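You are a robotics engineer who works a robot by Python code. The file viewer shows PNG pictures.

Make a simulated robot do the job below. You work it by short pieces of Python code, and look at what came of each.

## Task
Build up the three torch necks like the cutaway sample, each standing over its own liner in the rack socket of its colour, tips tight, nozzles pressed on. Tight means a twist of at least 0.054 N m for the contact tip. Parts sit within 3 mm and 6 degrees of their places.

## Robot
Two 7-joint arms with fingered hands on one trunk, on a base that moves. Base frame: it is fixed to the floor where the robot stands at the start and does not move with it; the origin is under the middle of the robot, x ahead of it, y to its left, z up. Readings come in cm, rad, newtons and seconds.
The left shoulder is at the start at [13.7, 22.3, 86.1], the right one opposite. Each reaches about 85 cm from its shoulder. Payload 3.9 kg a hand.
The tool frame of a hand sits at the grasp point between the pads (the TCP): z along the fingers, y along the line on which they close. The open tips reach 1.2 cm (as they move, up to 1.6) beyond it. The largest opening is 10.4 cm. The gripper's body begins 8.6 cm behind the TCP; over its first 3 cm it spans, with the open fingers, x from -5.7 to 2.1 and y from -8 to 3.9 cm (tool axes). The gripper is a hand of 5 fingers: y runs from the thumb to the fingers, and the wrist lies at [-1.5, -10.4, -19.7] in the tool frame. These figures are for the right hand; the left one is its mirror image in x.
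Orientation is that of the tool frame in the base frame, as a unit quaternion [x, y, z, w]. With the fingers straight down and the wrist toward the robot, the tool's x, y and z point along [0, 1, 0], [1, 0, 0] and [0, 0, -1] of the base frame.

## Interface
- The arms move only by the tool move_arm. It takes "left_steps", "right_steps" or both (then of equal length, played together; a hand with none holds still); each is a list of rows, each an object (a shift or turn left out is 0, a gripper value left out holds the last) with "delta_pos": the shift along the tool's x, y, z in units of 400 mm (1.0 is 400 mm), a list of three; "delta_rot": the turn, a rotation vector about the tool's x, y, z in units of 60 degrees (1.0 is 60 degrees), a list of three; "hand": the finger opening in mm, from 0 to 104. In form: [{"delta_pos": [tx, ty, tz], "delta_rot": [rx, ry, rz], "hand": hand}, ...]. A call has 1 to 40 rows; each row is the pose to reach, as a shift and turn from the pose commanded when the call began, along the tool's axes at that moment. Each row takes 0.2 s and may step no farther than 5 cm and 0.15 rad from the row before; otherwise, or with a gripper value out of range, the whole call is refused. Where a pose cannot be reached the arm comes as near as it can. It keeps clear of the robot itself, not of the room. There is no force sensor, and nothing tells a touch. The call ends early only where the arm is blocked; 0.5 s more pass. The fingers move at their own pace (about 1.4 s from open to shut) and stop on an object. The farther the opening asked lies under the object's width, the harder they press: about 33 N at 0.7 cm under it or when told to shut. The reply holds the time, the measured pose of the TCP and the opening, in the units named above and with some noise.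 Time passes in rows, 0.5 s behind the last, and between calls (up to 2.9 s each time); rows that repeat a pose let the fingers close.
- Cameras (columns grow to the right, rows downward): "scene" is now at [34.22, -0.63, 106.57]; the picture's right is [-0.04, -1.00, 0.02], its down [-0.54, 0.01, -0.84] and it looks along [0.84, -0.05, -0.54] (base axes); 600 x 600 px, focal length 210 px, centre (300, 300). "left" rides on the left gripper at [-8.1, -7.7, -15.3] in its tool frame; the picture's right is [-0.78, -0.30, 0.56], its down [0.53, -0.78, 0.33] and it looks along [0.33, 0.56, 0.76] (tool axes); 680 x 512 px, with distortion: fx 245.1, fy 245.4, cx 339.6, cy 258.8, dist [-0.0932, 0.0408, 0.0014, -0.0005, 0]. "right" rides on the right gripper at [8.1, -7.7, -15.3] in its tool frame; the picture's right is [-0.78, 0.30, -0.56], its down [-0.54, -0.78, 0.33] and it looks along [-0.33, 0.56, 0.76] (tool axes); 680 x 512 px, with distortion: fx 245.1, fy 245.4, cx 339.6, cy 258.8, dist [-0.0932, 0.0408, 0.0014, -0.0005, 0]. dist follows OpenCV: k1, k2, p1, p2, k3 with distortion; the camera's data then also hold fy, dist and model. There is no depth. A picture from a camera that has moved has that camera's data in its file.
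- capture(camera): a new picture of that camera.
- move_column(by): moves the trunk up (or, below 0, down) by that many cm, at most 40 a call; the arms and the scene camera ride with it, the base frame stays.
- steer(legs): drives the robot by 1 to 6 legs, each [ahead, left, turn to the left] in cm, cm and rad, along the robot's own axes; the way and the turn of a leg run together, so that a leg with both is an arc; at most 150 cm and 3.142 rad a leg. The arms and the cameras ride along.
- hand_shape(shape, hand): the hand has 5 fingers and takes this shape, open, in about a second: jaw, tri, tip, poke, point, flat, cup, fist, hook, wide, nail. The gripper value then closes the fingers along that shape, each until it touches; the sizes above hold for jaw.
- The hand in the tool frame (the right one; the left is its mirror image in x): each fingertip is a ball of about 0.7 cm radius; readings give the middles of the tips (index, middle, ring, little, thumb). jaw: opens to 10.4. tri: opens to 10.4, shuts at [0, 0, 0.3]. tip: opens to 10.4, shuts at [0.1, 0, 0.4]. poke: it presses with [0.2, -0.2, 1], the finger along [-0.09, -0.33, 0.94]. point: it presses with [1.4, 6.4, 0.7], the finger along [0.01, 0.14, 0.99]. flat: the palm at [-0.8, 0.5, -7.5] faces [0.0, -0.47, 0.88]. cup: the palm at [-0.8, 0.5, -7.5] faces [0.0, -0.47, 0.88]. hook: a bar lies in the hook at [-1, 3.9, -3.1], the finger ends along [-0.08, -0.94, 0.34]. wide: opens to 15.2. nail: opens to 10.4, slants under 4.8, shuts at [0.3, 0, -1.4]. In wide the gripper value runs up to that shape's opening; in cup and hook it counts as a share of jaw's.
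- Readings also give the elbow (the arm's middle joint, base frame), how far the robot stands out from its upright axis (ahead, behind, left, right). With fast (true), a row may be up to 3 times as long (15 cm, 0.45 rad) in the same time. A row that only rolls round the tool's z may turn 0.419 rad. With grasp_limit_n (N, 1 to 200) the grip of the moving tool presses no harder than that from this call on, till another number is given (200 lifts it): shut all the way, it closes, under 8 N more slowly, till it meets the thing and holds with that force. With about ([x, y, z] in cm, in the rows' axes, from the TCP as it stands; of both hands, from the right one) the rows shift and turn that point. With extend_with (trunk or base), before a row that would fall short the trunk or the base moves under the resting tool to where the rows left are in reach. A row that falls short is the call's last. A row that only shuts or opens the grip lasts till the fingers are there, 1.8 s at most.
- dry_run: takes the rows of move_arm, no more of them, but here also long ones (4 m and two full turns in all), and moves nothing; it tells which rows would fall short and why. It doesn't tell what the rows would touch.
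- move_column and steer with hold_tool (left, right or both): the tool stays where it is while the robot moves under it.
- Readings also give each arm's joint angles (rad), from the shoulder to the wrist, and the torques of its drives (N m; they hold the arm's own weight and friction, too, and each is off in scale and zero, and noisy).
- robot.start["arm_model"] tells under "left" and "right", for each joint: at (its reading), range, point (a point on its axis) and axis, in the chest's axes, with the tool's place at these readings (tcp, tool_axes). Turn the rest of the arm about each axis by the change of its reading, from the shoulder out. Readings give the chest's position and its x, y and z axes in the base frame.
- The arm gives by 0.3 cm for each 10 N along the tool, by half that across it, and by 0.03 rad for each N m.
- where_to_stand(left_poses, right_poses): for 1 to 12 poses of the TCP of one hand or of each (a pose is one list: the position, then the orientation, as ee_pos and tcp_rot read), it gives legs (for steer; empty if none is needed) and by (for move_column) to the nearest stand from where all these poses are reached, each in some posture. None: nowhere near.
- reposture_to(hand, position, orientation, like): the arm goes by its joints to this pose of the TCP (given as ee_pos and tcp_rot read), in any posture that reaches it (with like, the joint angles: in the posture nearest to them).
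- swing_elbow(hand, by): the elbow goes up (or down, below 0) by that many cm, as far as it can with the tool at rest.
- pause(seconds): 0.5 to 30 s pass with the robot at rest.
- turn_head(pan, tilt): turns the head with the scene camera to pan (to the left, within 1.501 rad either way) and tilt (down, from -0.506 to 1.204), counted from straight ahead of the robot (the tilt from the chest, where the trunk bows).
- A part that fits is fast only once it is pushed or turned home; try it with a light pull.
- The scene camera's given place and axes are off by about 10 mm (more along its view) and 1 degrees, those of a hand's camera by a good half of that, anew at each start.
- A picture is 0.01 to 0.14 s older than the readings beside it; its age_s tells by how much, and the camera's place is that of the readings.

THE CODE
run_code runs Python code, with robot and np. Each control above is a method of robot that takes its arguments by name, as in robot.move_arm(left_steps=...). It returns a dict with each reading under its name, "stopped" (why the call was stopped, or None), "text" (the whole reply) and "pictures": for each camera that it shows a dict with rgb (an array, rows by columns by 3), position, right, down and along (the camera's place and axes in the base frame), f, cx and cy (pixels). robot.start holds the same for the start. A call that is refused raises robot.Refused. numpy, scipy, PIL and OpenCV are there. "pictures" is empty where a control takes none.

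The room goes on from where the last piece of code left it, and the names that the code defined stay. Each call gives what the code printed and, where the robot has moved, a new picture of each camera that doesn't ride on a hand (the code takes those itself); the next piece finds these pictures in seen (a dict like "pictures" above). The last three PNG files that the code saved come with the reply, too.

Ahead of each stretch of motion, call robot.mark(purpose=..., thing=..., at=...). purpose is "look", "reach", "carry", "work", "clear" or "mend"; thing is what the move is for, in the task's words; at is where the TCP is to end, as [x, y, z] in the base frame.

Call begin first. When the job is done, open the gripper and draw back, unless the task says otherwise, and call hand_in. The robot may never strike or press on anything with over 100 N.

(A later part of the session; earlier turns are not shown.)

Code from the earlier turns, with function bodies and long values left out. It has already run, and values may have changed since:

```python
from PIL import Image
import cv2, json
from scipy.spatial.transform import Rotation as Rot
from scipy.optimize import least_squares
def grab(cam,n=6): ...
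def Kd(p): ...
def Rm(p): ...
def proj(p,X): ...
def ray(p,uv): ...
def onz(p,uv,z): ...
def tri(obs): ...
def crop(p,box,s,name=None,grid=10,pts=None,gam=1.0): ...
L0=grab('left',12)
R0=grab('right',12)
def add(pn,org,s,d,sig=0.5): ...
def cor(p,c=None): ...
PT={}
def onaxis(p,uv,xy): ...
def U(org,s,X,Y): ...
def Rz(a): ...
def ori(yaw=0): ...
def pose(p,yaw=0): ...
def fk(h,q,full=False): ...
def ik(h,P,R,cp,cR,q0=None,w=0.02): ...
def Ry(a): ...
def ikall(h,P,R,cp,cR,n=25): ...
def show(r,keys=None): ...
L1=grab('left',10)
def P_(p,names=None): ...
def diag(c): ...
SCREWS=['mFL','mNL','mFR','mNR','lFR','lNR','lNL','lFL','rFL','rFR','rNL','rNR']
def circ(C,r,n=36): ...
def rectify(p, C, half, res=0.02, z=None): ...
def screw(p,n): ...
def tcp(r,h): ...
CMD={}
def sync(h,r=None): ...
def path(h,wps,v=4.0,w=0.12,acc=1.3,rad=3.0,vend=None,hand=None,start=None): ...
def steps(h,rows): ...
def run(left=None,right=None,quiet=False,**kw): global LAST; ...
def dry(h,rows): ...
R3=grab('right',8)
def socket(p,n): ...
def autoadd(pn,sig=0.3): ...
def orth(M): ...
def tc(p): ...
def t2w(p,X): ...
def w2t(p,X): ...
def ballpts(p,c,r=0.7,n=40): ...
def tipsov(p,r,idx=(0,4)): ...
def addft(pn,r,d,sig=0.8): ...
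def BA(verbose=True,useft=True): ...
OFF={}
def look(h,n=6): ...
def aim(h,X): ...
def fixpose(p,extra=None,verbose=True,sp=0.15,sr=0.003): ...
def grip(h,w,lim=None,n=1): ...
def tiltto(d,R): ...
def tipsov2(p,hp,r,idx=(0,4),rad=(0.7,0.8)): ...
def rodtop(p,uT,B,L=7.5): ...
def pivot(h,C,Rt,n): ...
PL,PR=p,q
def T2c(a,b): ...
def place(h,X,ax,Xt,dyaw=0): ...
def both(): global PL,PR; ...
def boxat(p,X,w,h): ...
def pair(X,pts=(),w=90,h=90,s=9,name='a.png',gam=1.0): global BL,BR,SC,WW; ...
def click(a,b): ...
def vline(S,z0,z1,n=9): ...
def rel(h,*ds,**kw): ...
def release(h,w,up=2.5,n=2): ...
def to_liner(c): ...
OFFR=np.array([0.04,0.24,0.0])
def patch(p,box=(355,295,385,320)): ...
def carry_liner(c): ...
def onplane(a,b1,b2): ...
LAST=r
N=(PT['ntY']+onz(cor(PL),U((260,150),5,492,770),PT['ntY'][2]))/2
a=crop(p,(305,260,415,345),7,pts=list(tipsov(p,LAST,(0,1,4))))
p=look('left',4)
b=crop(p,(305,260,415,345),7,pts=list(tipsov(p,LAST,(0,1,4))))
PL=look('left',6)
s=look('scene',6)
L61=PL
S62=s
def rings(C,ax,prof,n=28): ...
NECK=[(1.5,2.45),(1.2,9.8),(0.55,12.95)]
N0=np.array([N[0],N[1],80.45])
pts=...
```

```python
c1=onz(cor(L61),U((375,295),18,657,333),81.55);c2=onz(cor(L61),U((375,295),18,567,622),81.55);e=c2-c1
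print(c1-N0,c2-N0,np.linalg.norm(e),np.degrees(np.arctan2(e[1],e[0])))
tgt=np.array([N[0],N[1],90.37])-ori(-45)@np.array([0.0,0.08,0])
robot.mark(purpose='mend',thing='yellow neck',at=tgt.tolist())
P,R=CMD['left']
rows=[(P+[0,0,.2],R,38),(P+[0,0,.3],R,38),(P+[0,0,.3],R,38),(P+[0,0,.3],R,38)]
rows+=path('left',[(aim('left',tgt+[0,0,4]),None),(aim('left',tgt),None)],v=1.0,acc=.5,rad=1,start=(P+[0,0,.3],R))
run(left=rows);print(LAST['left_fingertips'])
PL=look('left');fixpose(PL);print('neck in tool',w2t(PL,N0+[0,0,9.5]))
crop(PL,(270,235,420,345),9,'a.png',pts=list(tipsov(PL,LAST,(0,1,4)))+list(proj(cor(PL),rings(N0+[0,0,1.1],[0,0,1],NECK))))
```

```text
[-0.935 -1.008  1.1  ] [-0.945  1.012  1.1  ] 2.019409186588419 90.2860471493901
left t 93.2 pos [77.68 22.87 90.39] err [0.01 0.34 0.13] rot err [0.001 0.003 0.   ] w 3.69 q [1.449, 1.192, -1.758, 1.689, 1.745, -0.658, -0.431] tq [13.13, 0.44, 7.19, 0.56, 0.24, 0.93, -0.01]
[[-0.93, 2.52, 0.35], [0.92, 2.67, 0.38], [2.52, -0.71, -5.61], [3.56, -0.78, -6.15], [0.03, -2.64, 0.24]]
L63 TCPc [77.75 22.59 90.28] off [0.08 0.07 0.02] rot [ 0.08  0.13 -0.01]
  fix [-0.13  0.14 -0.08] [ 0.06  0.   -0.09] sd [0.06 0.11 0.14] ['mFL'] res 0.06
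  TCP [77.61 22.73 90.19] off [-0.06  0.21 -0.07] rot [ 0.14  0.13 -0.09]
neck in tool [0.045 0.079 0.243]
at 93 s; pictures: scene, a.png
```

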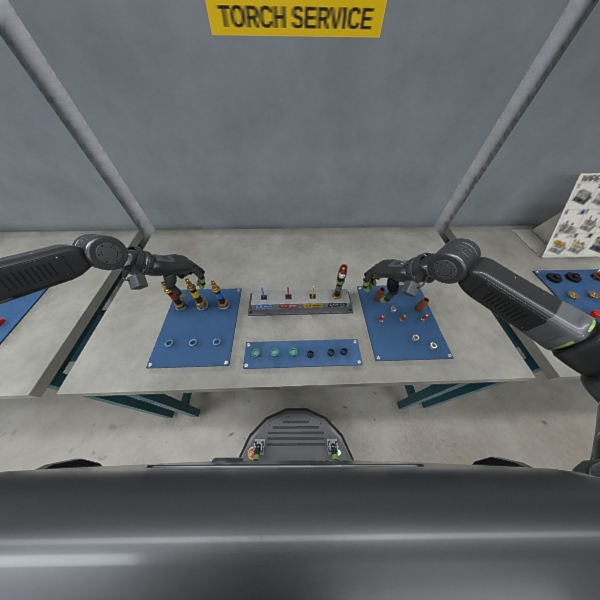

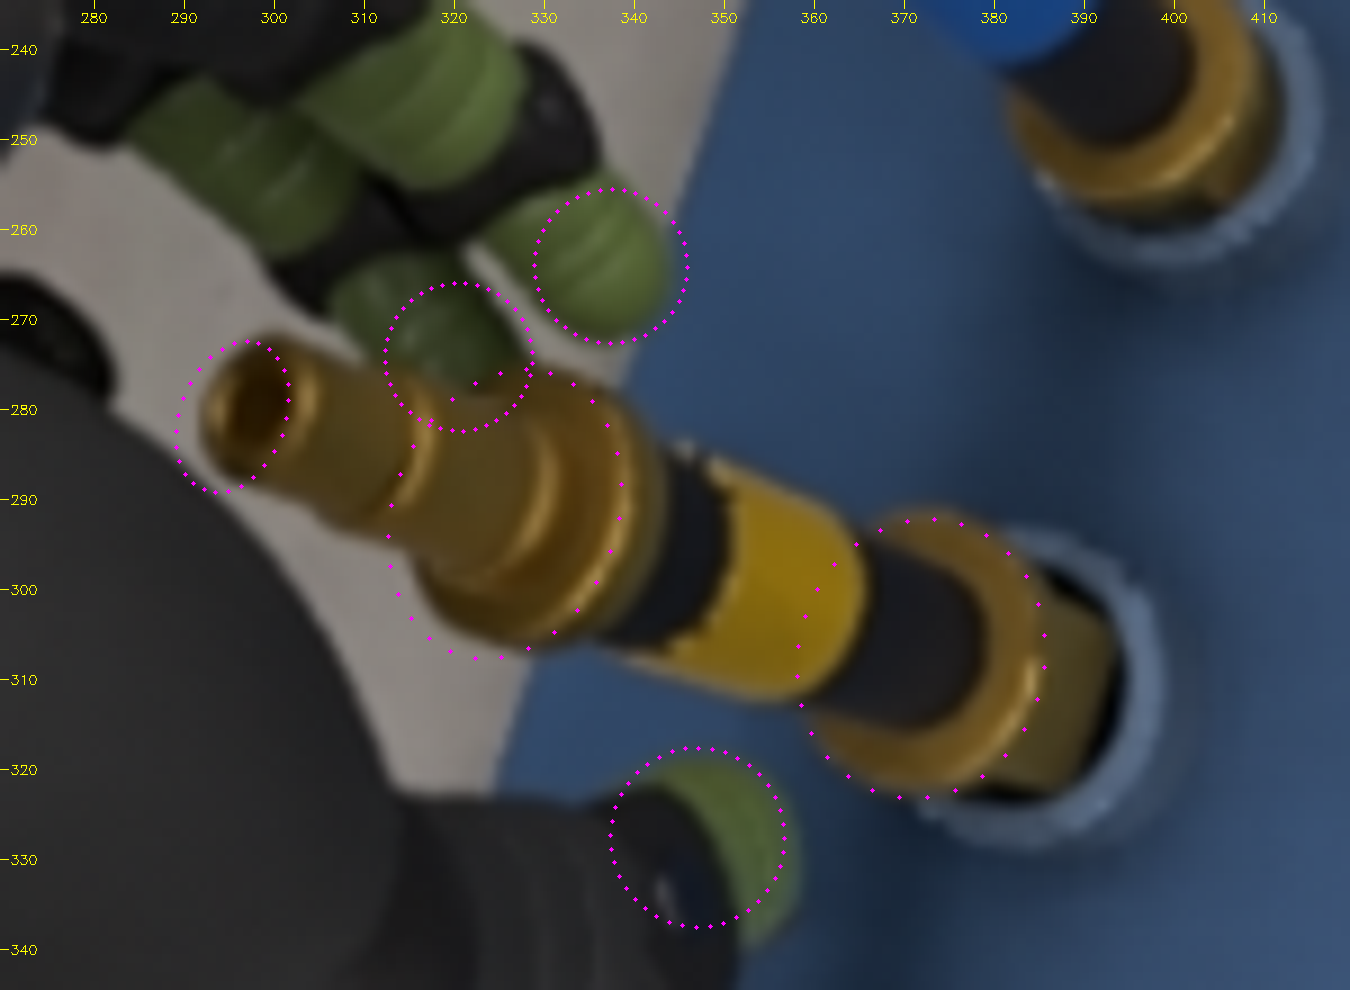

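```python
grip('left',0,12)
PL=look('left');fixpose(PL)
crop(PL,(270,235,420,345),9,'a.png',pts=list(tipsov(PL,LAST,(0,1,4)))+list(proj(cor(PL),rings(N0+[0,0,1.1],[0,0,1],NECK))))
```

```text
left t 95.4 pos [77.65 22.83 90.41] err [-0.02  0.3   0.15] rot err [0. 0. 0.] w 1.09 q [1.449, 1.194, -1.756, 1.693, 1.744, -0.656, -0.429] tq [14.27, 1.37, 8.48, 0.42, 0.37, 0.84, -0.09]
  tips [-0.84, 1.09, 0.5] [0.87, 1.25, 0.34] [0.03, -1.42, 0.35]
L64 TCPc [77.72 22.55 90.29] off [0.05 0.03 0.04] rot [ 0.    0.08 -0.01]
  fix [-0.13  0.14 -0.08] [ 0.06  0.   -0.09] sd [0.06 0.11 0.14] ['mFL'] res 0.06
  TCP [77.59 22.69 90.21] off [-0.09  0.17 -0.05] rot [ 0.06  0.09 -0.09]
at 95 s; pictures: scene, a.png
```

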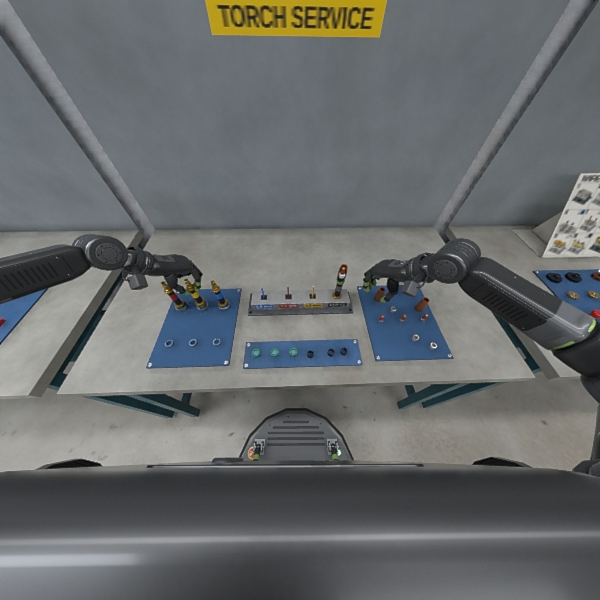

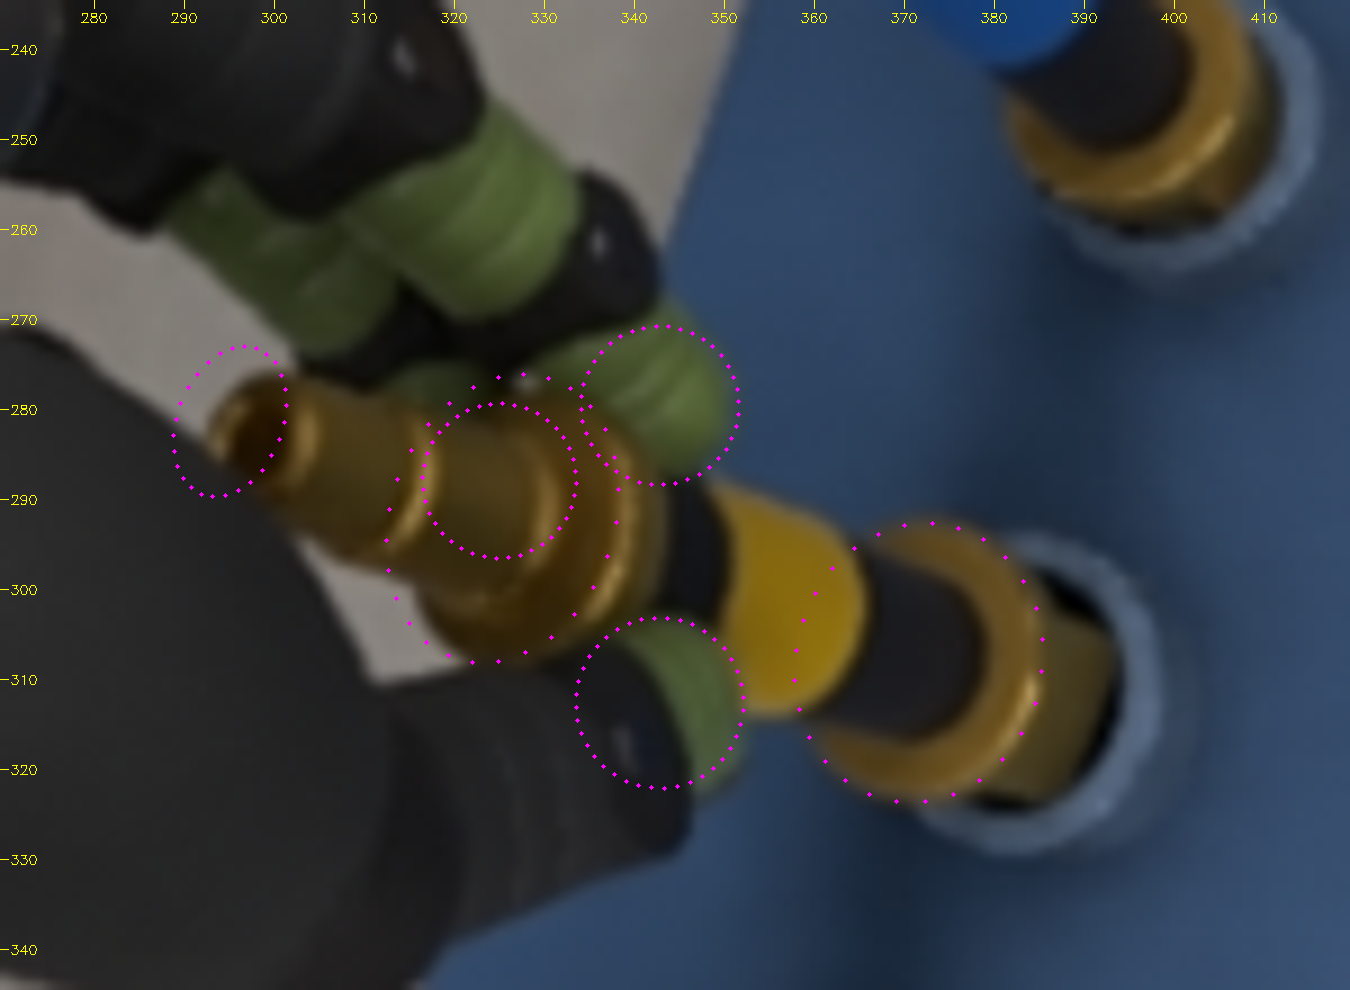

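```python
robot.mark(purpose='carry',thing='yellow neck',at=[80.1,-13.7,90.4])
run(left=rel('left',(0,0,1.0),v=0.5,acc=.4));print(LAST['left_fingertips'])
PL=look('left');fixpose(PL)
crop(PL,(270,235,420,345),9,'a.png',pts=list(tipsov(PL,LAST,(0,1,4))))
```

```text
left t 96.4 pos [77.58 22.7  91.51] err [-0.09  0.17  0.25] rot err [0.001 0.003 0.   ] w 1.01 q [1.466, 1.203, -1.745, 1.705, 1.742, -0.684, -0.417] tq [14.45, 0.62, 8.37, 0.27, 0.31, 0.94, 0.04]
[[-0.84, 1.09, 0.5], [0.96, 1.25, 0.38], [2.53, -0.63, -6.6], [3.7, -0.66, -7.09], [0.03, -1.42, 0.35]]
L65 TCPc [77.69 22.59 91.41] off [0.02 0.06 0.15] rot [0.06 0.05 0.01]
  fix [-0.15  0.17 -0.09] [ 0.07  0.01 -0.1 ] sd [0.06 0.11 0.14] ['mFL'] res 0.07
  TCP [77.53 22.76 91.32] off [-0.14  0.24  0.06] rot [ 0.13  0.06 -0.1 ]
at 96 s; pictures: scene, a.png
```

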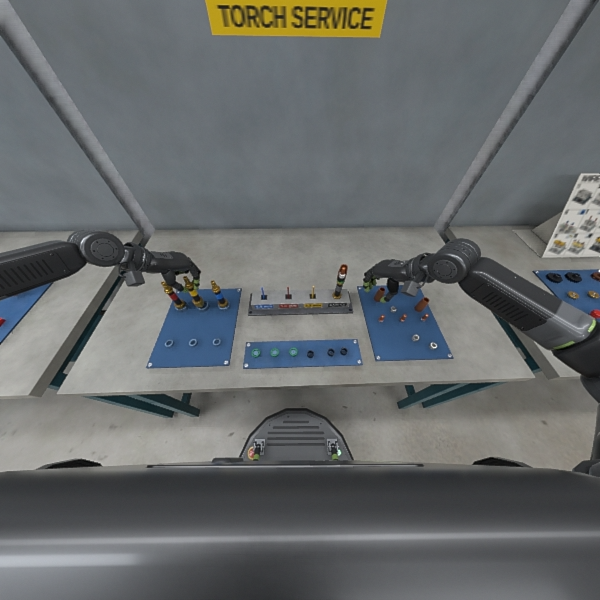

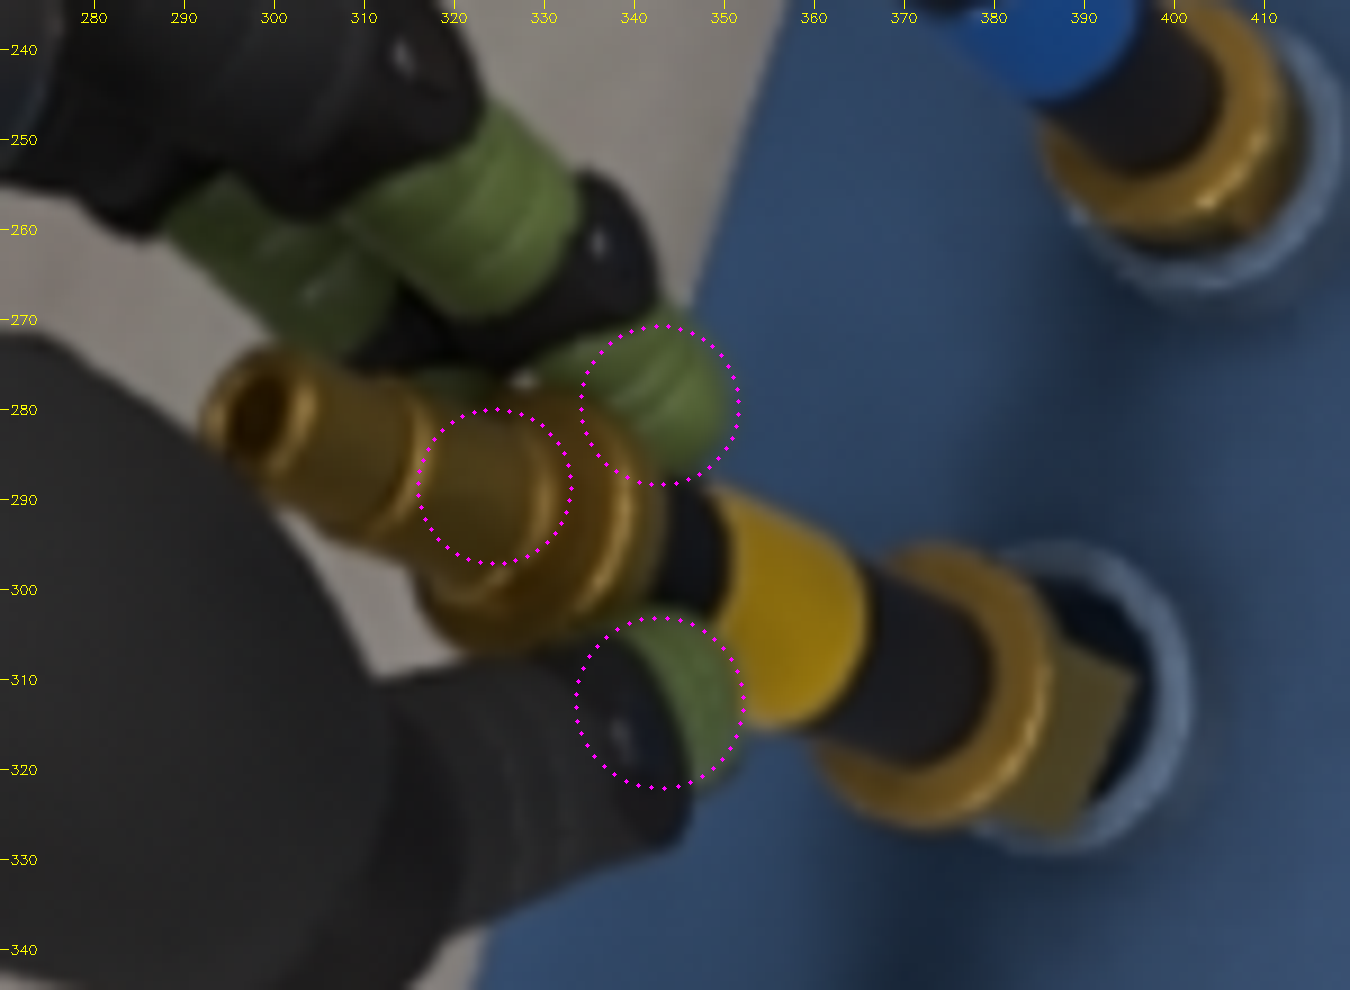

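```python
S=PT['sY'];hov=np.array([S[0]+0.2,S[1]-0.2,99.0])
run(left=path('left',[((76.3,22.3,95.5),None),((73,16.5,99.8),None),((75.5,-5,100.2),Rz(2)@ori(-45)),(hov-OFFR+[-1,0.7,0.9],None),(hov-OFFR,None)],v=3.2,acc=.7,rad=3));print(LAST['left_fingertips'])
both()
crop(PL,(270,235,440,355),8,'a.png')
crop(PR,(255,0,375,175),7,'b.png')
```

```text
left t 101.3 pos [ 80.41 -13.94  99.04] err [0.11 0.18 0.04] rot err [-0.002  0.004 -0.001] w 1.06 q [1.628, 0.335, -1.696, 1.625, 1.213, -0.918, 0.684] tq [19.35, -0.4, 8.72, -0.43, -0.4, 1.03, -0.04]
[[-1.01, 0.95, 0.42], [1.02, 1.24, 0.4], [2.53, -0.63, -6.6], [3.7, -0.66, -7.09], [-0.12, -1.47, 0.29]]
L66 TCPc [ 80.38 -13.92  99.01] off [0.08 0.21 0.01] rot [-0.1   0.22 -0.1 ]
  fix [-0.    0.09 -0.03] [ 0.09  0.02 -0.12] sd [0.06 0.06 0.04] ['mFR', 'lFR', 'rFL'] res 0.12
  TCP [ 80.38 -13.83  98.98] off [ 0.08  0.3  -0.02] rot [-0.02  0.24 -0.23]
R67 TCPc [ 76.09 -31.99  91.09] off [0.09 0.01 0.09] rot [-0.14  0.05 -0.24]
  fix [-0.08  0.12 -0.12] [ 0.03 -0.02  0.14] sd [0.03 0.03 0.05] ['mFR', 'mNR', 'rFR', 'rNL'] res 0.27
  TCP [ 76.01 -31.87  90.97] off [ 0.01  0.13 -0.03] rot [-0.11  0.02 -0.09]
at 101 s; pictures: scene, a.png, b.png
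```

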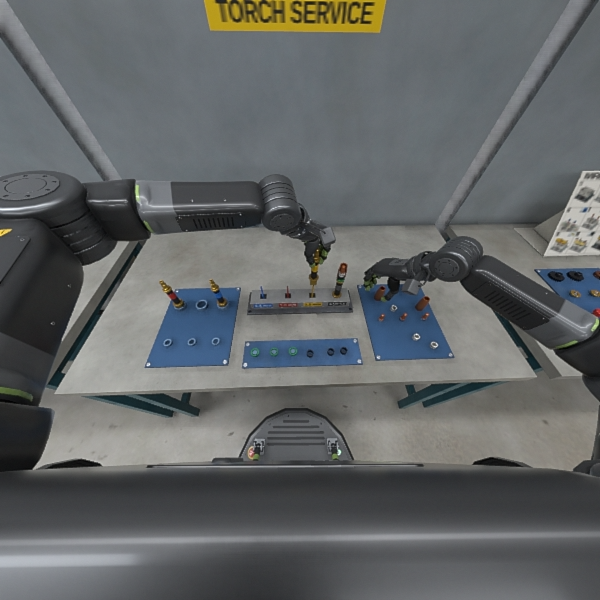

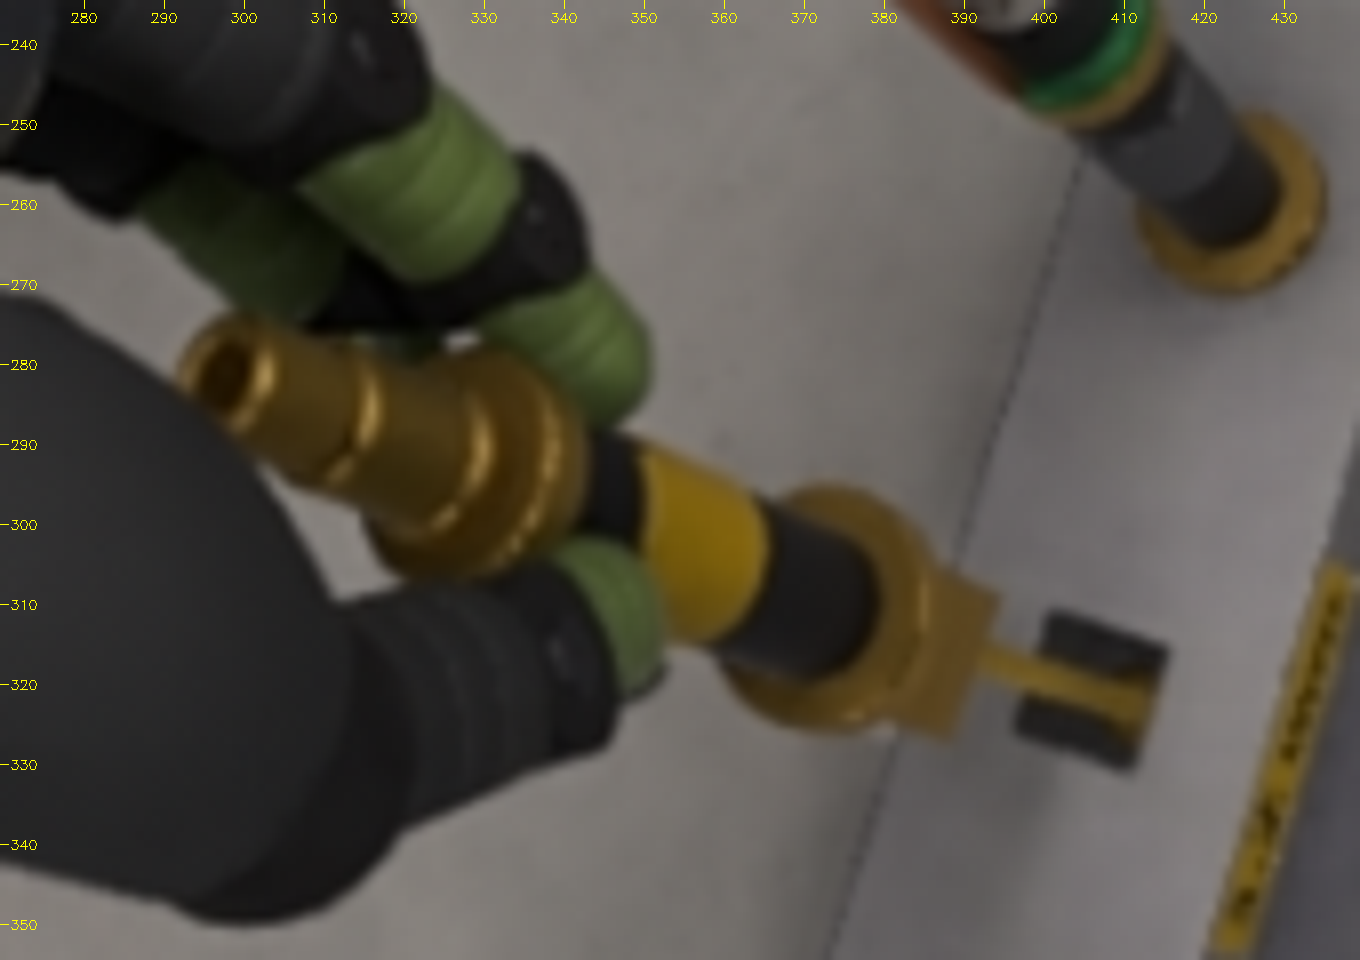

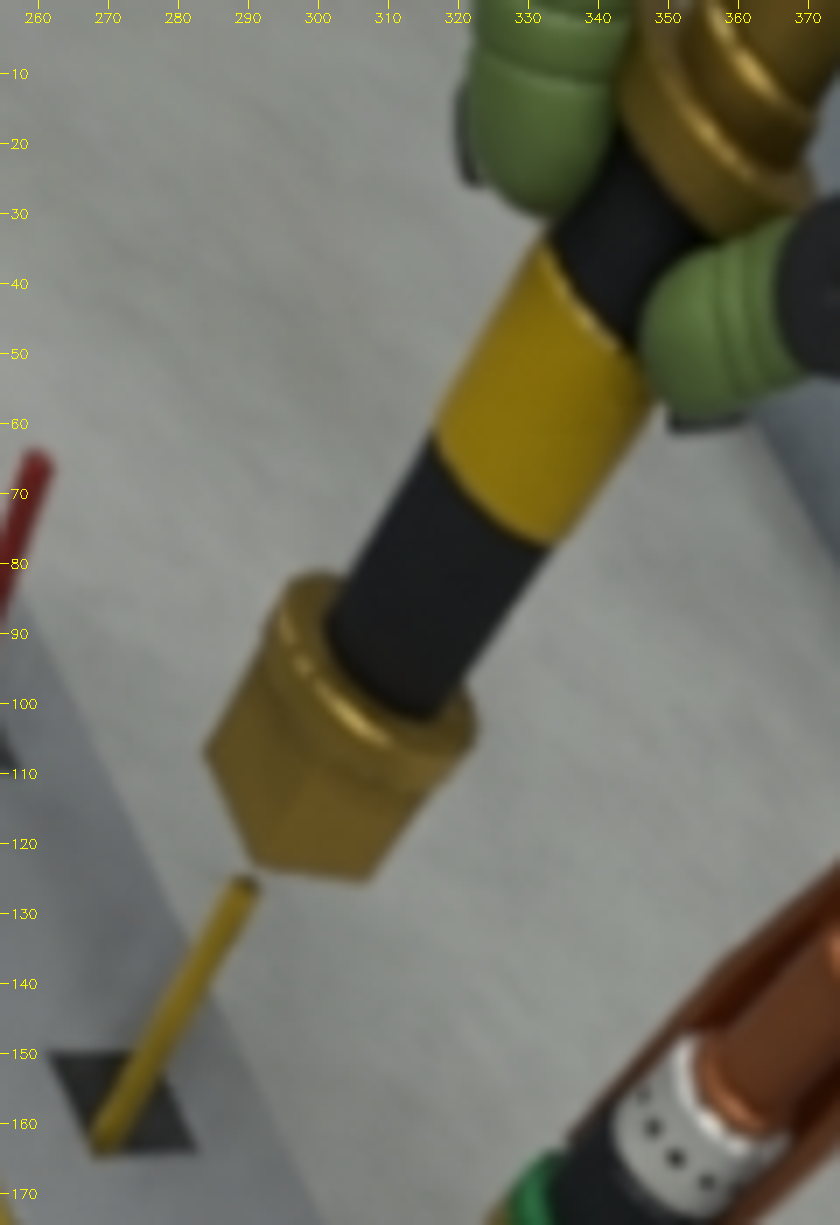

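```python
from scipy.spatial import ConvexHull
from scipy.ndimage import map_coordinates
_t=np.linspace(0,2*np.pi,40,endpoint=False)
def cyl(r0,h0,h1,r1=None,ch=0.0):
    r1=r0 if r1 is None else r1
    L=[(r0,h0),(r1,h1)] if not ch else [(r0-ch,h0),(r0,h0+ch),(r1,h1-ch),(r1-ch,h1)]
    return np.vstack([np.c_[r*np.cos(_t),r*np.sin(_t),np.full(len(_t),h)] for r,h in L])
def boxp(s,h0,h1): return np.array([[a*s/2,b*s/2,h] for a in(-1,1) for b in(-1,1) for h in(h0,h1)])
def neckm(D):
    s,hf,rc,hc,rb,h1,rf,h2,r2,h3,r3,L=D
    return [boxp(s,0,hf),cyl(rc,hf,hc,ch=.05),cyl(rb,hc,5),cyl(rb,5,7),cyl(rb,7,h1),cyl(rf,h1,h2,ch=.05),cyl(r2,h2,h3,ch=.04),cyl(r3,h3,L,ch=.06)]
DN=np.array([1.92,2.1,1.5,2.5,0.9,9.2,1.15,9.7,0.63,11.4,0.52,12.85])
def poseR(x): return Rot.from_rotvec([x[3],x[4],0]).as_matrix()@Rz(np.degrees(x[5]))
def hulls(q,pieces,x):
    R=poseR(x);out=[]
    for P in pieces:
        uv=proj(q,P@R.T+x[:3]);H=ConvexHull(uv);out.append((uv[H.vertices],H.equations))
    return out
def sdf(H,uv): return np.min([(uv@e[:,:2].T+e[:,2]).max(1) for _,e in H],0)
def outline(H,step=1.5):
    pts=[];ns=[]
    for V,e in H:
        Vn=np.roll(V,-1,0);ln=np.linalg.norm(Vn-V,axis=1);cs=np.r_[0,np.cumsum(ln)]
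        for s_ in np.arange(step/2,cs[-1],step):
            i=np.searchsorted(cs,s_)-1;t=(Vn[i]-V[i])/ln[i];pts.append(V[i]+t*(s_-cs[i]));ns.append([t[1],-t[0]])
    pts=np.array(pts);ns=np.array(ns);k=(sdf(H,pts+1.5*ns)>1.2)
    return pts[k],ns[k]
def samp(p,uv): return np.stack([map_coordinates(p['rgb'][...,c],[uv[...,1],uv[...,0]],order=3,mode='nearest',prefilter=False) for c in range(3)],-1)
def isfinger(c): return (c[...,1]>c[...,0]*1.08)&(c[...,1]>c[...,2]*1.3)&(c[...,0]>c[...,2]*1.1)
def edges(p,H,rng_=3.0,good=None,ming=4):
    pts,ns=outline(H);Hh,Wd=p['rgb'].shape[:2]
    k=(pts[:,0]>4)&(pts[:,1]>4)&(pts[:,0]<Wd-5)&(pts[:,1]<Hh-5);pts,ns=pts[k],ns[k]
    t=np.arange(-rng_-2,rng_+2.01,0.25);C=samp(p,pts[:,None]+t[None,:,None]*ns[:,None])
    g=np.linalg.norm(C[:,4:]-C[:,:-4],axis=2);tt=t[2:-2];g2=g*(np.abs(tt)<=rng_)*np.exp(-tt**2/(2*(1.5*rng_)**2))
    i=g2.argmax(1);out=[]
    for j,ii in enumerate(i):
        if ii<4 or ii>len(tt)-5 or g[j,ii]<ming or g[j,ii]<g[j,ii-1] or g[j,ii]<g[j,ii+1]:continue
        a,b,c=g[j,ii-1:ii+2];dd=0.25*0.5*(a-c)/(a-2*b+c-1e-9);e=pts[j]+(tt[ii]+dd)*ns[j]
        ci,co=C[j,max(ii+2-6,0)],C[j,min(ii+2+6,len(t)-1)]
        if good is not None and not good(ci,co):continue
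        out.append(e)
    return np.array(out).reshape(-1,2)
def fit(pics,model,D,x0,free=(0,1,2,3,4,5),freeD=(),good=None,rngs=(4,2.5,1.5,1.2),prior=None,verbose=True):
    x=np.array(x0,float);D=np.array(D,float);D0=D.copy();free=list(free);freeD=list(freeD);qs=[cor(p) for p in pics]
    for rg in rngs:
        E=[edges(p,hulls(q,model(D),x),rg,good) for p,q in zip(pics,qs)]
        def f(z):
            xx=x.copy();xx[free]=z[:len(free)];DD=D.copy();DD[freeD]=z[len(free):];M=model(DD)
            r=[sdf(hulls(q,M,xx),e)/.3 for q,e in zip(qs,E) if len(e)]+[(DD-D0)[freeD]/.2]
            if prior is not None:r.append(prior(xx))
            return np.concatenate(r)
        s=least_squares(f,np.r_[x[free],D[freeD]],loss='cauchy',f_scale=1.5 if rg<2 else 4,diff_step=None,x_scale=.01)
        x[free]=s.x[:len(free)];D[freeD]=s.x[len(free):]
    sd=np.sqrt(np.diag(np.linalg.pinv(s.jac.T@s.jac)))
    if verbose:print('fit',x[:3].round(2),'tilt/yaw deg',np.degrees(x[3:]).round(2),'n',[len(e) for e in E],'med res',round(np.median(np.abs(s.fun))*.3,2),'sd',sd[:len(free)].round(3),('D '+str(D.round(2))) if freeD else '')
    return x,D,E
def showfit(pics,model,D,x,E,s=7,name='a.png',pad=8,extra=None,gam=1.0):
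    ims=[]
    for p,e in zip(pics,E):
        H=hulls(cor(p),model(D),x);o,_=outline(H,2.5);al=o if extra is None else np.vstack([o,proj(cor(p),extra)])
        lo=np.maximum(al.min(0)-pad,0).astype(int);hi=np.minimum(al.max(0)+pad,p['rgb'].shape[1::-1]).astype(int)
        a=crop(p,(*lo,*hi),s,pts=o,gam=gam)
        for u,v in e:cv2.circle(a,(int(round((u-lo[0]+.5)*s)),int(round((v-lo[1]+.5)*s))),1,(0,255,255),-1)
        if extra is not None:
            for u,v in proj(cor(p),extra):cv2.circle(a,(int(round((u-lo[0]+.5)*s)),int(round((v-lo[1]+.5)*s))),2,(255,255,255),-1)
        ims.append(a)
    Hh=max(a.shape[0] for a in ims);Image.fromarray(np.hstack([np.pad(a,((0,Hh-a.shape[0]),(0,4),(0,0))) for a in ims])).save(name)
def goodneck(ci,co):
    if isfinger(ci) or isfinger(co):return False
    return co.mean()>60 and abs(co[0]-co[2])<0.45*co.mean()+25 and not (co[0]>co[2]*1.45)
c1=T2c(U((270,235),8,1000,595),U((255,0),7,256,865));c2=T2c(U((270,235),8,951,743),U((255,0),7,203,752))
e=c2-c1;yaw0=np.arctan2(e[1],e[0])-np.pi/2;F0=(c1+c2)/2+0.96*np.array([np.cos(yaw0),np.sin(yaw0),0])
print(F0,np.degrees(yaw0))
x,DN,E=fit([PL,PR],neckm,DN,np.r_[F0,0.03,0.02,yaw0],freeD=range(12),good=goodneck,rngs=(5,4,2.5,1.5,1.2))
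showfit([PL,PR],neckm,DN,x,E,extra=vline(S,84,89,6))
```

```text
[ 79.3  -14.54  90.17] res [[0.1, 0.1], [0.1, 0.0]] in left tool [-1.23 -0.27  8.81]
[ 79.28 -12.57  90.14] res [[-0.0, -0.0], [-0.1, -0.0]] in left tool [ 0.19 -1.64  8.84]
[ 80.248 -13.544  90.155] 0.6387212731920188
fit [ 80.25 -13.55  90.11] tilt/yaw deg [1.32 1.9  0.74] n [95, 129] med res 0.09 sd [0.01  0.008 0.013 0.001 0.003 0.009] D [ 1.96  2.11  1.47  2.74  0.95  9.2   1.17  9.75  0.69 11.55  0.49 12.92]
at 101 s; pictures: a.png
```

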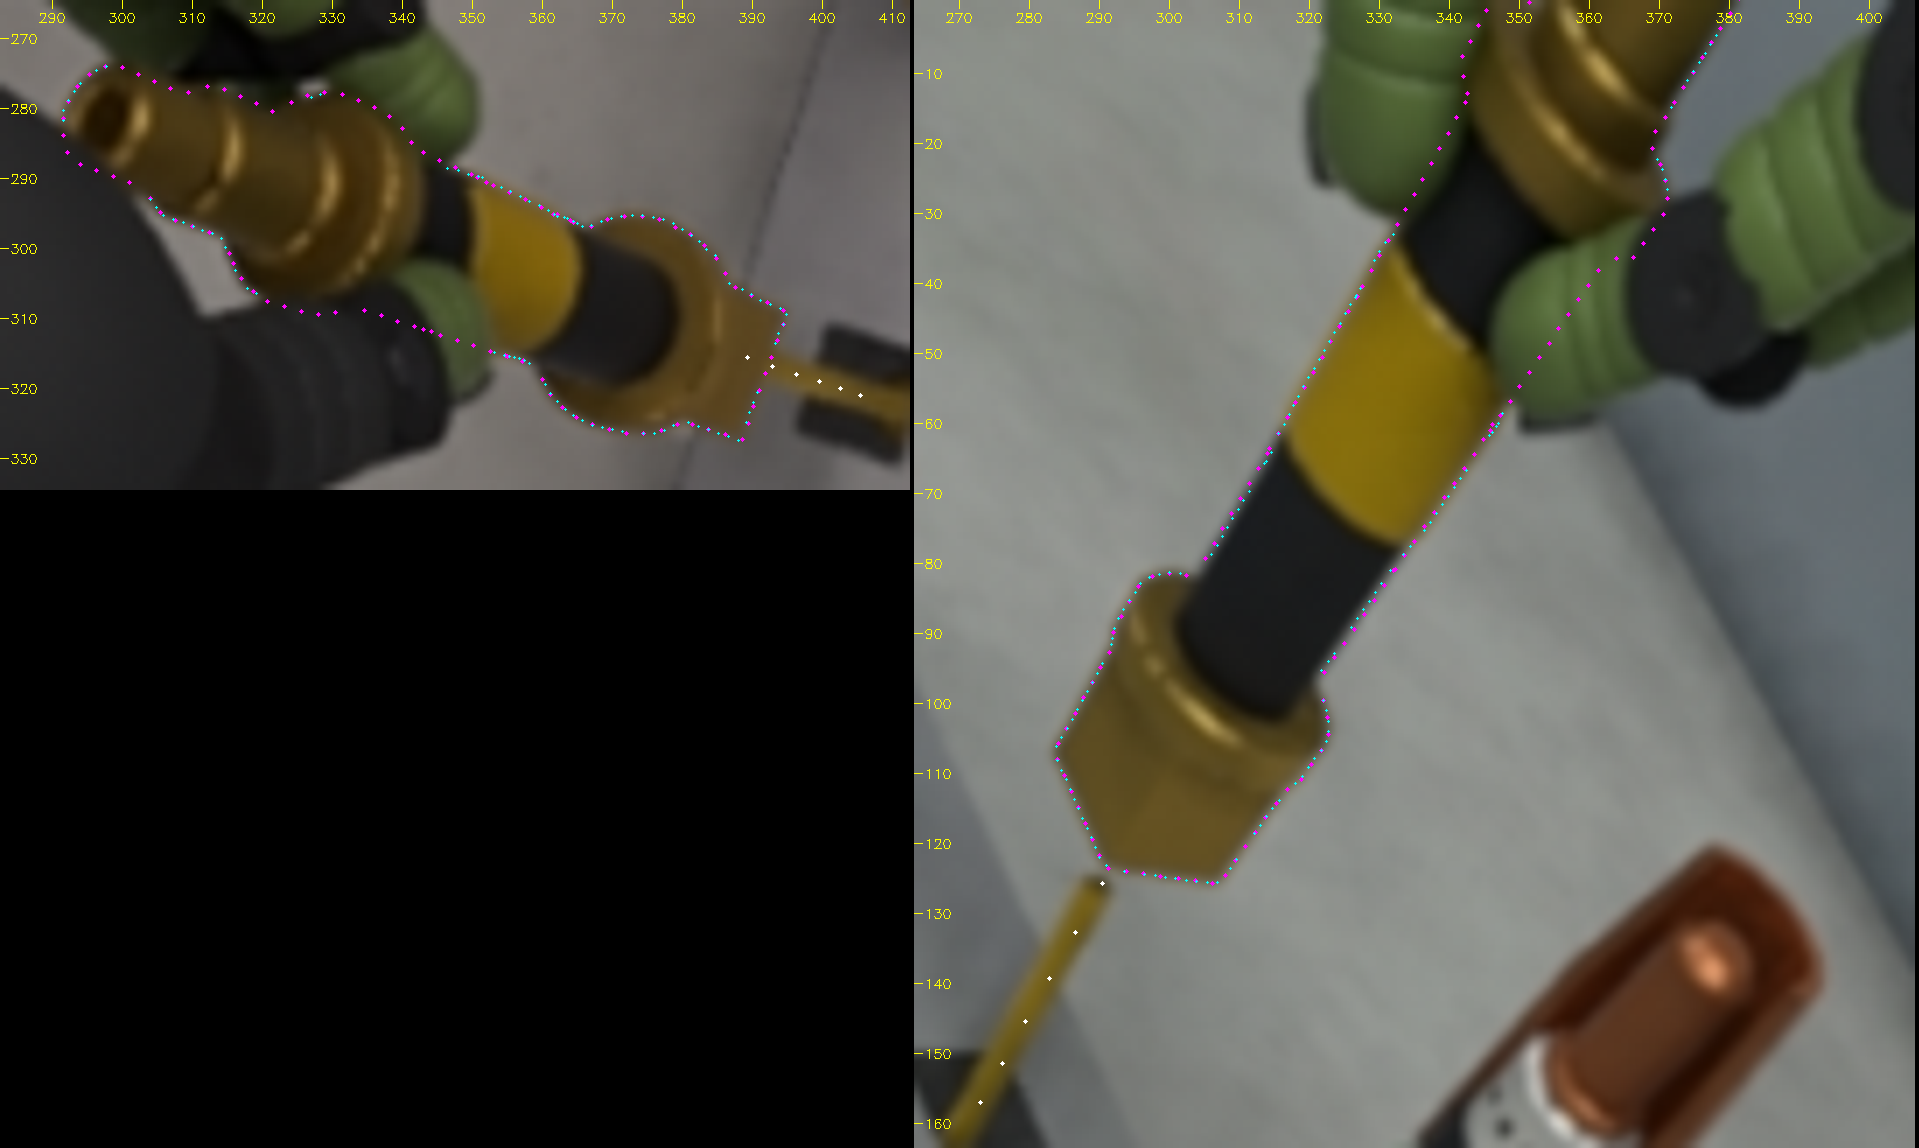

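```python
def sqm(D): return [boxp(D[0],-0.001,0)]
def goodsock(ci,co): return ci.mean()<0.62*co.mean() and np.ptp(ci)<14 and np.ptp(co)<22
for k in ('sB','sR','sY'):
    x_,D_,E_=fit([L1,L0,R3,R0],sqm,[2.08],np.r_[PT[k],0,0,0.037],free=(0,1,5),freeD=(0,),good=goodsock,rngs=(2,1.5,1.2))
    print(k,PT[k])
SYAW=np.radians(2.15)
def fixlocal(p,socks,sp=0.15,sr=0.003,verbose=True,more=()):
    """pose of p from screw heads, socket edges and other fixed outlines"""
    h=p['cam']
    if 'raw' not in p:fixpose(p,verbose=False)
    if 'raw' not in p:p['raw']={k:np.array(p[k]) for k in('position','right','down','along')}
    base=dict(p);base.update(p['raw']);piv=tc(base)[0]
    def mv(x):
        q=dict(base);R=Rot.from_rotvec(x[3:]).as_matrix();q['position']=R@(base['position']-piv)+piv+x[:3];q['right'],q['down'],q['along']=Rm(base)@R.T;return q
    z=np.r_[tc(p)[0]-piv,Rot.from_matrix(Rm(p).T@Rm(base)).as_rotvec()]
    objs=[(sqm([2.08]),np.r_[PT[k],0,0,SYAW],goodsock) for k in socks]+list(more)
    def infront(X):
        d=(X-cor(p)['position'])@Rm(cor(p)).T;return d[2]>3 and abs(d[0]/d[2])<1.5 and abs(d[1]/d[2])<1.15
    objs=[o for o in objs if infront(o[1][:3])]
    for rg in (2.5,1.2):
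        ob=[(n,screw(p,n)) for n in SCREWS];ob=[(n,s[0]) for n,s in ob if s is not None]
        E=[edges(p,hulls(cor(p),M,xo),rg,g) for M,xo,g in objs]
        def f(x):
            q=cor(mv(x));r=[x[:3]/sp,x[3:]/sr]
            if ob:r.append(((proj(q,[PT[n] for n,_ in ob])-np.array([u for _,u in ob]))/.35).ravel())
            for (M,xo,g),e in zip(objs,E):
                if len(e)>5:r.append(sdf(hulls(q,M,xo),e)/.5)
            return np.concatenate(r)
        s=least_squares(f,z,loss='soft_l1',f_scale=1.5,x_scale=[.1]*3+[.003]*3);z=s.x
        p.update({k:mv(z)[k] for k in('position','right','down','along')})
    P,R=tc(p);OFF[h]=P-CMD[h][0];sd=np.sqrt(np.diag(np.linalg.inv(s.jac.T@s.jac)))
    if verbose:print('  local',h,P.round(2),'off',OFF[h].round(2),'sd',sd[:3].round(2),[n for n,_ in ob],[len(e) for e in E],'med',round(np.median(np.abs(s.fun[6:]))*.5,2))
OPEN=['sB','sR','sY']
fixlocal(PL,OPEN);fixlocal(PR,OPEN)
x,_,E=fit([PL,PR],neckm,DN,x,good=goodneck,rngs=(2,1.2))
# liner as it stands
def linm(D): return [cyl(D[0],0,2.5),cyl(D[0],2.5,D[1],ch=.08)]
xl,Dl,El=fit([PL,PR],linm,[0.23,4.8],np.r_[S[:2],84.2,0,0,0],free=(0,1),freeD=(0,1),good=lambda ci,co:ci[0]>ci[2]*1.6 and co[0]<co[2]*1.3,rngs=(2,1.2));print(xl[:3]-S)
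```

```text
fit [79.52  2.32 83.96] tilt/yaw deg [0.   0.   1.89] n [35, 13, 13, 19] med res 0.09 sd [0.01  0.009 0.013] D [2.04]
sB [79.506  2.287 83.961]
fit [79.82 -5.68 83.96] tilt/yaw deg [0.   0.   1.98] n [36, 17, 18, 16] med res 0.11 sd [0.009 0.008 0.011] D [2.06]
sR [79.812 -5.696 83.962]
fit [ 80.14 -13.69  83.96] tilt/yaw deg [0.   0.   2.26] n [43, 19, 16, 13] med res 0.09 sd [0.008 0.007 0.009] D [2.07]
sY [ 80.139 -13.684  83.958]
  local left [ 80.41 -13.79  98.97] off [ 0.11  0.34 -0.03] sd [0.04 0.03 0.03] ['mFR', 'lFR', 'rFL'] [32, 26, 26] med 0.1
  local right [ 76.03 -31.88  90.99] off [ 0.03  0.12 -0.01] sd [0.03 0.02 0.02] ['mFR', 'mNR', 'rFR', 'rNL'] [19, 26, 19] med 0.15
fit [ 80.32 -13.53  90.07] tilt/yaw deg [1.19 2.04 0.08] n [92, 115] med res 0.1 sd [0.007 0.006 0.008 0.001 0.001 0.009] 
fit [ 80.2  -13.65  84.2 ] tilt/yaw deg [0. 0. 0.] n [6, 38] med res 0.08 sd [0.017 0.017] D [0.22 4.72]
[0.061 0.032 0.242]
at 101 s; pictures: none, as the robot has not moved
```

```python
def placeobj(h,x,Xt,yawt=None):
    """commanded pose that takes the held object (pose x) plumb with its origin at Xt"""
    P0,R0_=CMD[h];Q=Rz(np.degrees(x[5] if yawt is None else yawt))@poseR(x).T
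    return np.array(Xt)+Q@(P0+OFF[h]-x[:3])-OFF[h],Q@R0_
def heldpose(x,p):
    P,R=tc(p);return (R.T@(x[:3]-P),R.T@poseR(x))
def predict(hp,p):
    P,R=tc(p);Ro=R@hp[1];ax=Ro[:,2];a=np.cross([0,0,1.],ax);n=np.linalg.norm(a);rv=a/max(n,1e-9)*np.arcsin(n)
    Y=Rot.from_rotvec(rv).as_matrix().T@Ro;return np.r_[P+R@hp[0],rv[:2],np.arctan2(Y[1,0],Y[0,0])]
HP=heldpose(x,PL)
Pa,Ra=placeobj('left',x,[S[0]+.03,S[1]-0.02,89.35],SYAW)
run(left=path('left',[(Pa,Ra)],v=0.5,w=0.02,acc=.4))
def seeneck(extra=None,s=6):
    global PL,PR,x,HP
    PL=look('left');PR=look('right');fixlocal(PL,OPEN);fixlocal(PR,OPEN)
    x0=predict(HP,PL);print('  predicted',x0[:3].round(2),np.degrees(x0[3:]).round(2))
    x,_,E=fit([PL,PR],neckm,DN,x0,good=goodneck,rngs=(3,2,1.2));HP=heldpose(x,PL)
    print('  foot - socket',(x[:3]-S).round(2),'in tool',HP[0].round(2))
    showfit([PL,PR],neckm,DN,x,E,s=s,extra=vline(S,84,89,6) if extra is None else extra)
seeneck()
```

```text
left t 102.3 pos [ 79.79 -13.84  98.5 ] err [-0.05  0.28  0.22] rot err [0.002 0.002 0.002] w 1.07 q [1.611, 0.351, -1.709, 1.688, 1.087, -0.918, 0.813] tq [18.83, -0.31, 8.74, -0.79, -0.5, 0.93, -0.01]
L68 TCPc [ 79.8  -14.    98.39] off [-0.04  0.12  0.11] rot [0.06 0.17 0.06]
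R69 TCPc [ 76.08 -31.99  91.11] off [0.08 0.01 0.11] rot [-0.13  0.04 -0.23]
  local left [ 79.9  -13.78  98.25] off [ 0.06  0.33 -0.03] sd [0.04 0.03 0.03] ['mFR', 'lFR', 'rFL'] [32, 28, 29] med 0.12
  local right [ 76.03 -31.88  91.  ] off [ 0.03  0.12 -0.  ] sd [0.03 0.02 0.02] ['mFR', 'mNR', 'rFR', 'rNL'] [24, 21, 19] med 0.2
  predicted [ 80.13 -13.69  89.35] [ 0.13 -0.06  2.36]
fit [ 80.06 -13.7   89.35] tilt/yaw deg [-0.08  0.38  1.44] n [88, 122] med res 0.1 sd [0.007 0.006 0.006 0.001 0.001 0.009] 
  foot - socket [-0.08 -0.02  5.39] in tool [ 0.11 -0.26  8.9 ]
at 102 s; pictures: scene, a.png
```

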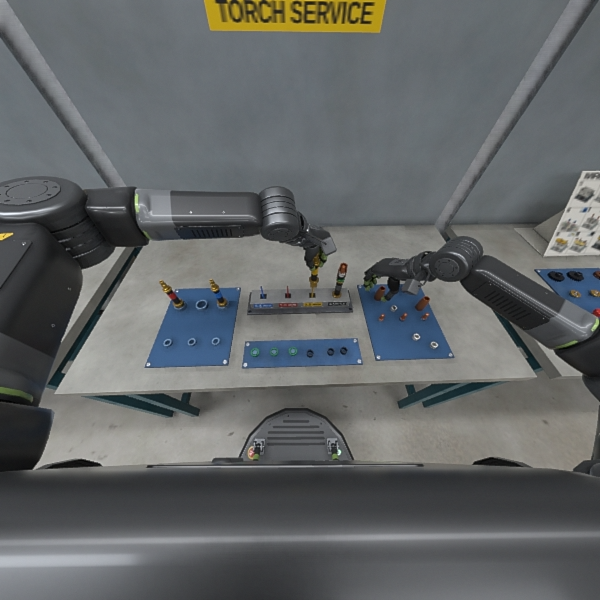

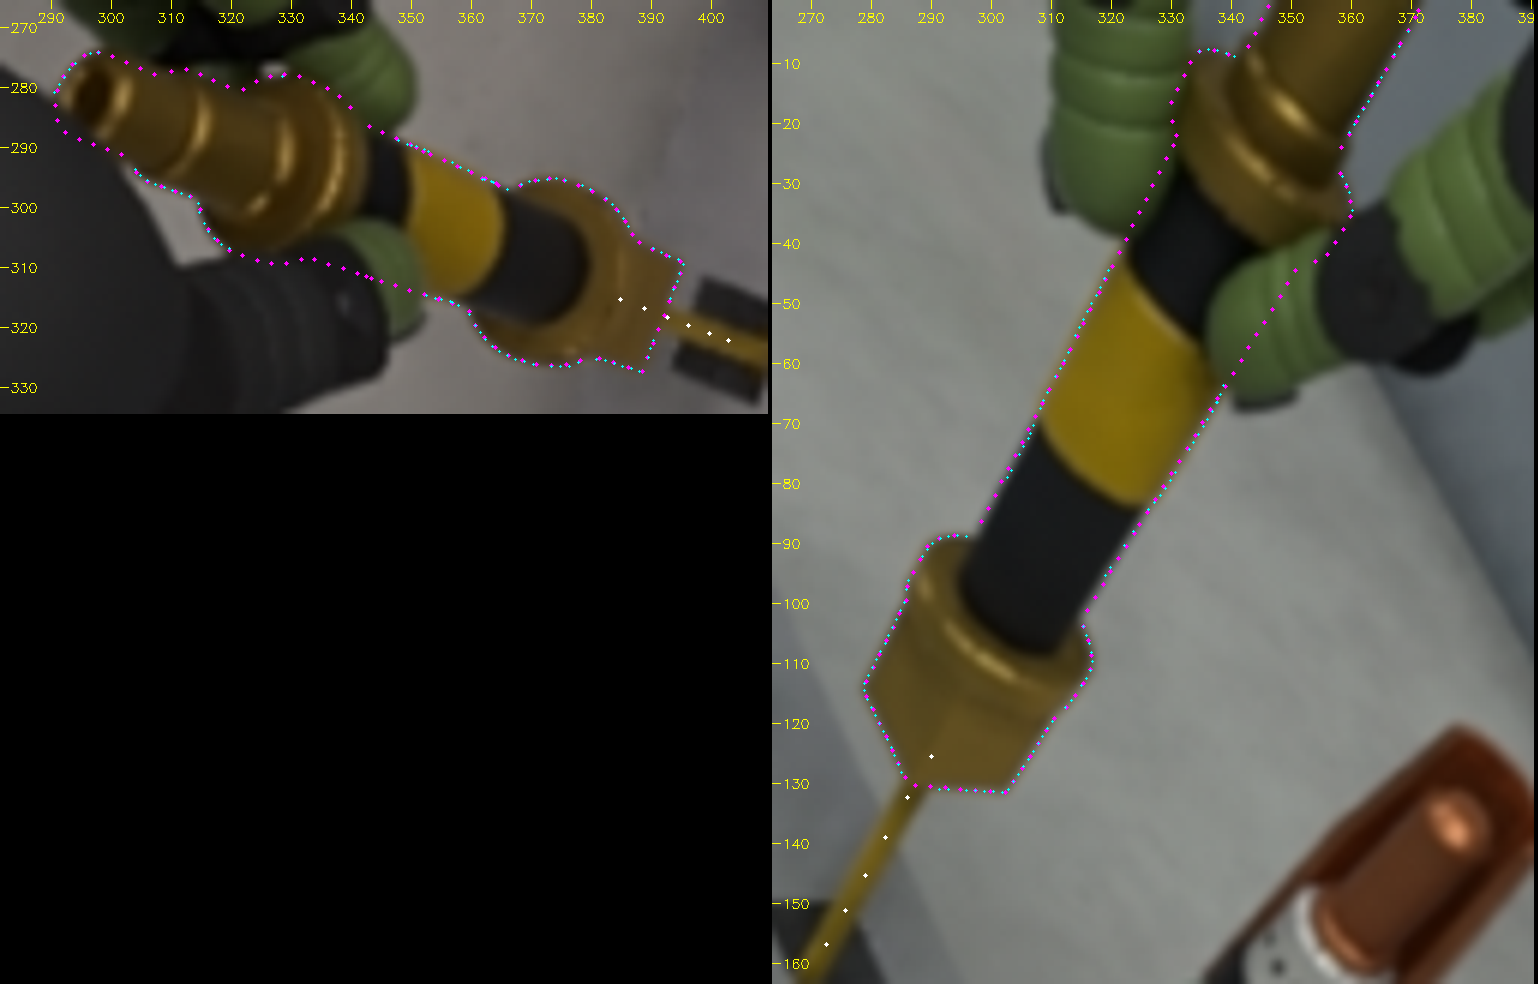

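```python
Pa,Ra=placeobj('left',x,[S[0]+.04,S[1]+0.01,89.2],SYAW);Pb,_=placeobj('left',x,[S[0]+.04,S[1]+0.0,88.1],SYAW)
run(left=[(Pa,Ra,None)]+path('left',[(Pb,Ra)],v=0.4,acc=.3,start=(Pa,Ra)))
seeneck()
```

```text
left t 103.6 pos [ 80.01 -13.79  97.13] err [0.12 0.32 0.1 ] rot err [ 0.    -0.    -0.004] w 1.07 q [1.587, 0.347, -1.717, 1.688, 1.042, -0.911, 0.84] tq [18.62, -1.24, 8.47, -0.58, -0.55, 0.91, -0.01]
L70 TCPc [ 79.97 -13.96  97.08] off [0.08 0.15 0.05] rot [ 0.14  0.07 -0.1 ]
R71 TCPc [ 76.09 -31.99  91.11] off [0.09 0.01 0.11] rot [-0.14  0.04 -0.23]
  local left [ 79.99 -13.75  97.03] off [ 0.1   0.36 -0.  ] sd [0.04 0.03 0.03] ['mFR', 'lFR', 'rFL'] [34, 27, 25] med 0.1
  local right [ 76.03 -31.88  90.99] off [ 0.03  0.12 -0.01] sd [0.03 0.02 0.02] ['mFR', 'mNR', 'rFR', 'rNL'] [22, 25, 20] med 0.2
  predicted [ 80.23 -13.65  88.13] [ 0.02 -0.1   1.94]
fit [ 80.25 -13.63  88.12] tilt/yaw deg [ 0.16 -0.07  2.64] n [85, 126] med res 0.14 sd [0.009 0.007 0.008 0.001 0.001 0.011] 
  foot - socket [0.11 0.06 4.16] in tool [ 0.14 -0.26  8.91]
at 104 s; pictures: scene, a.png
```

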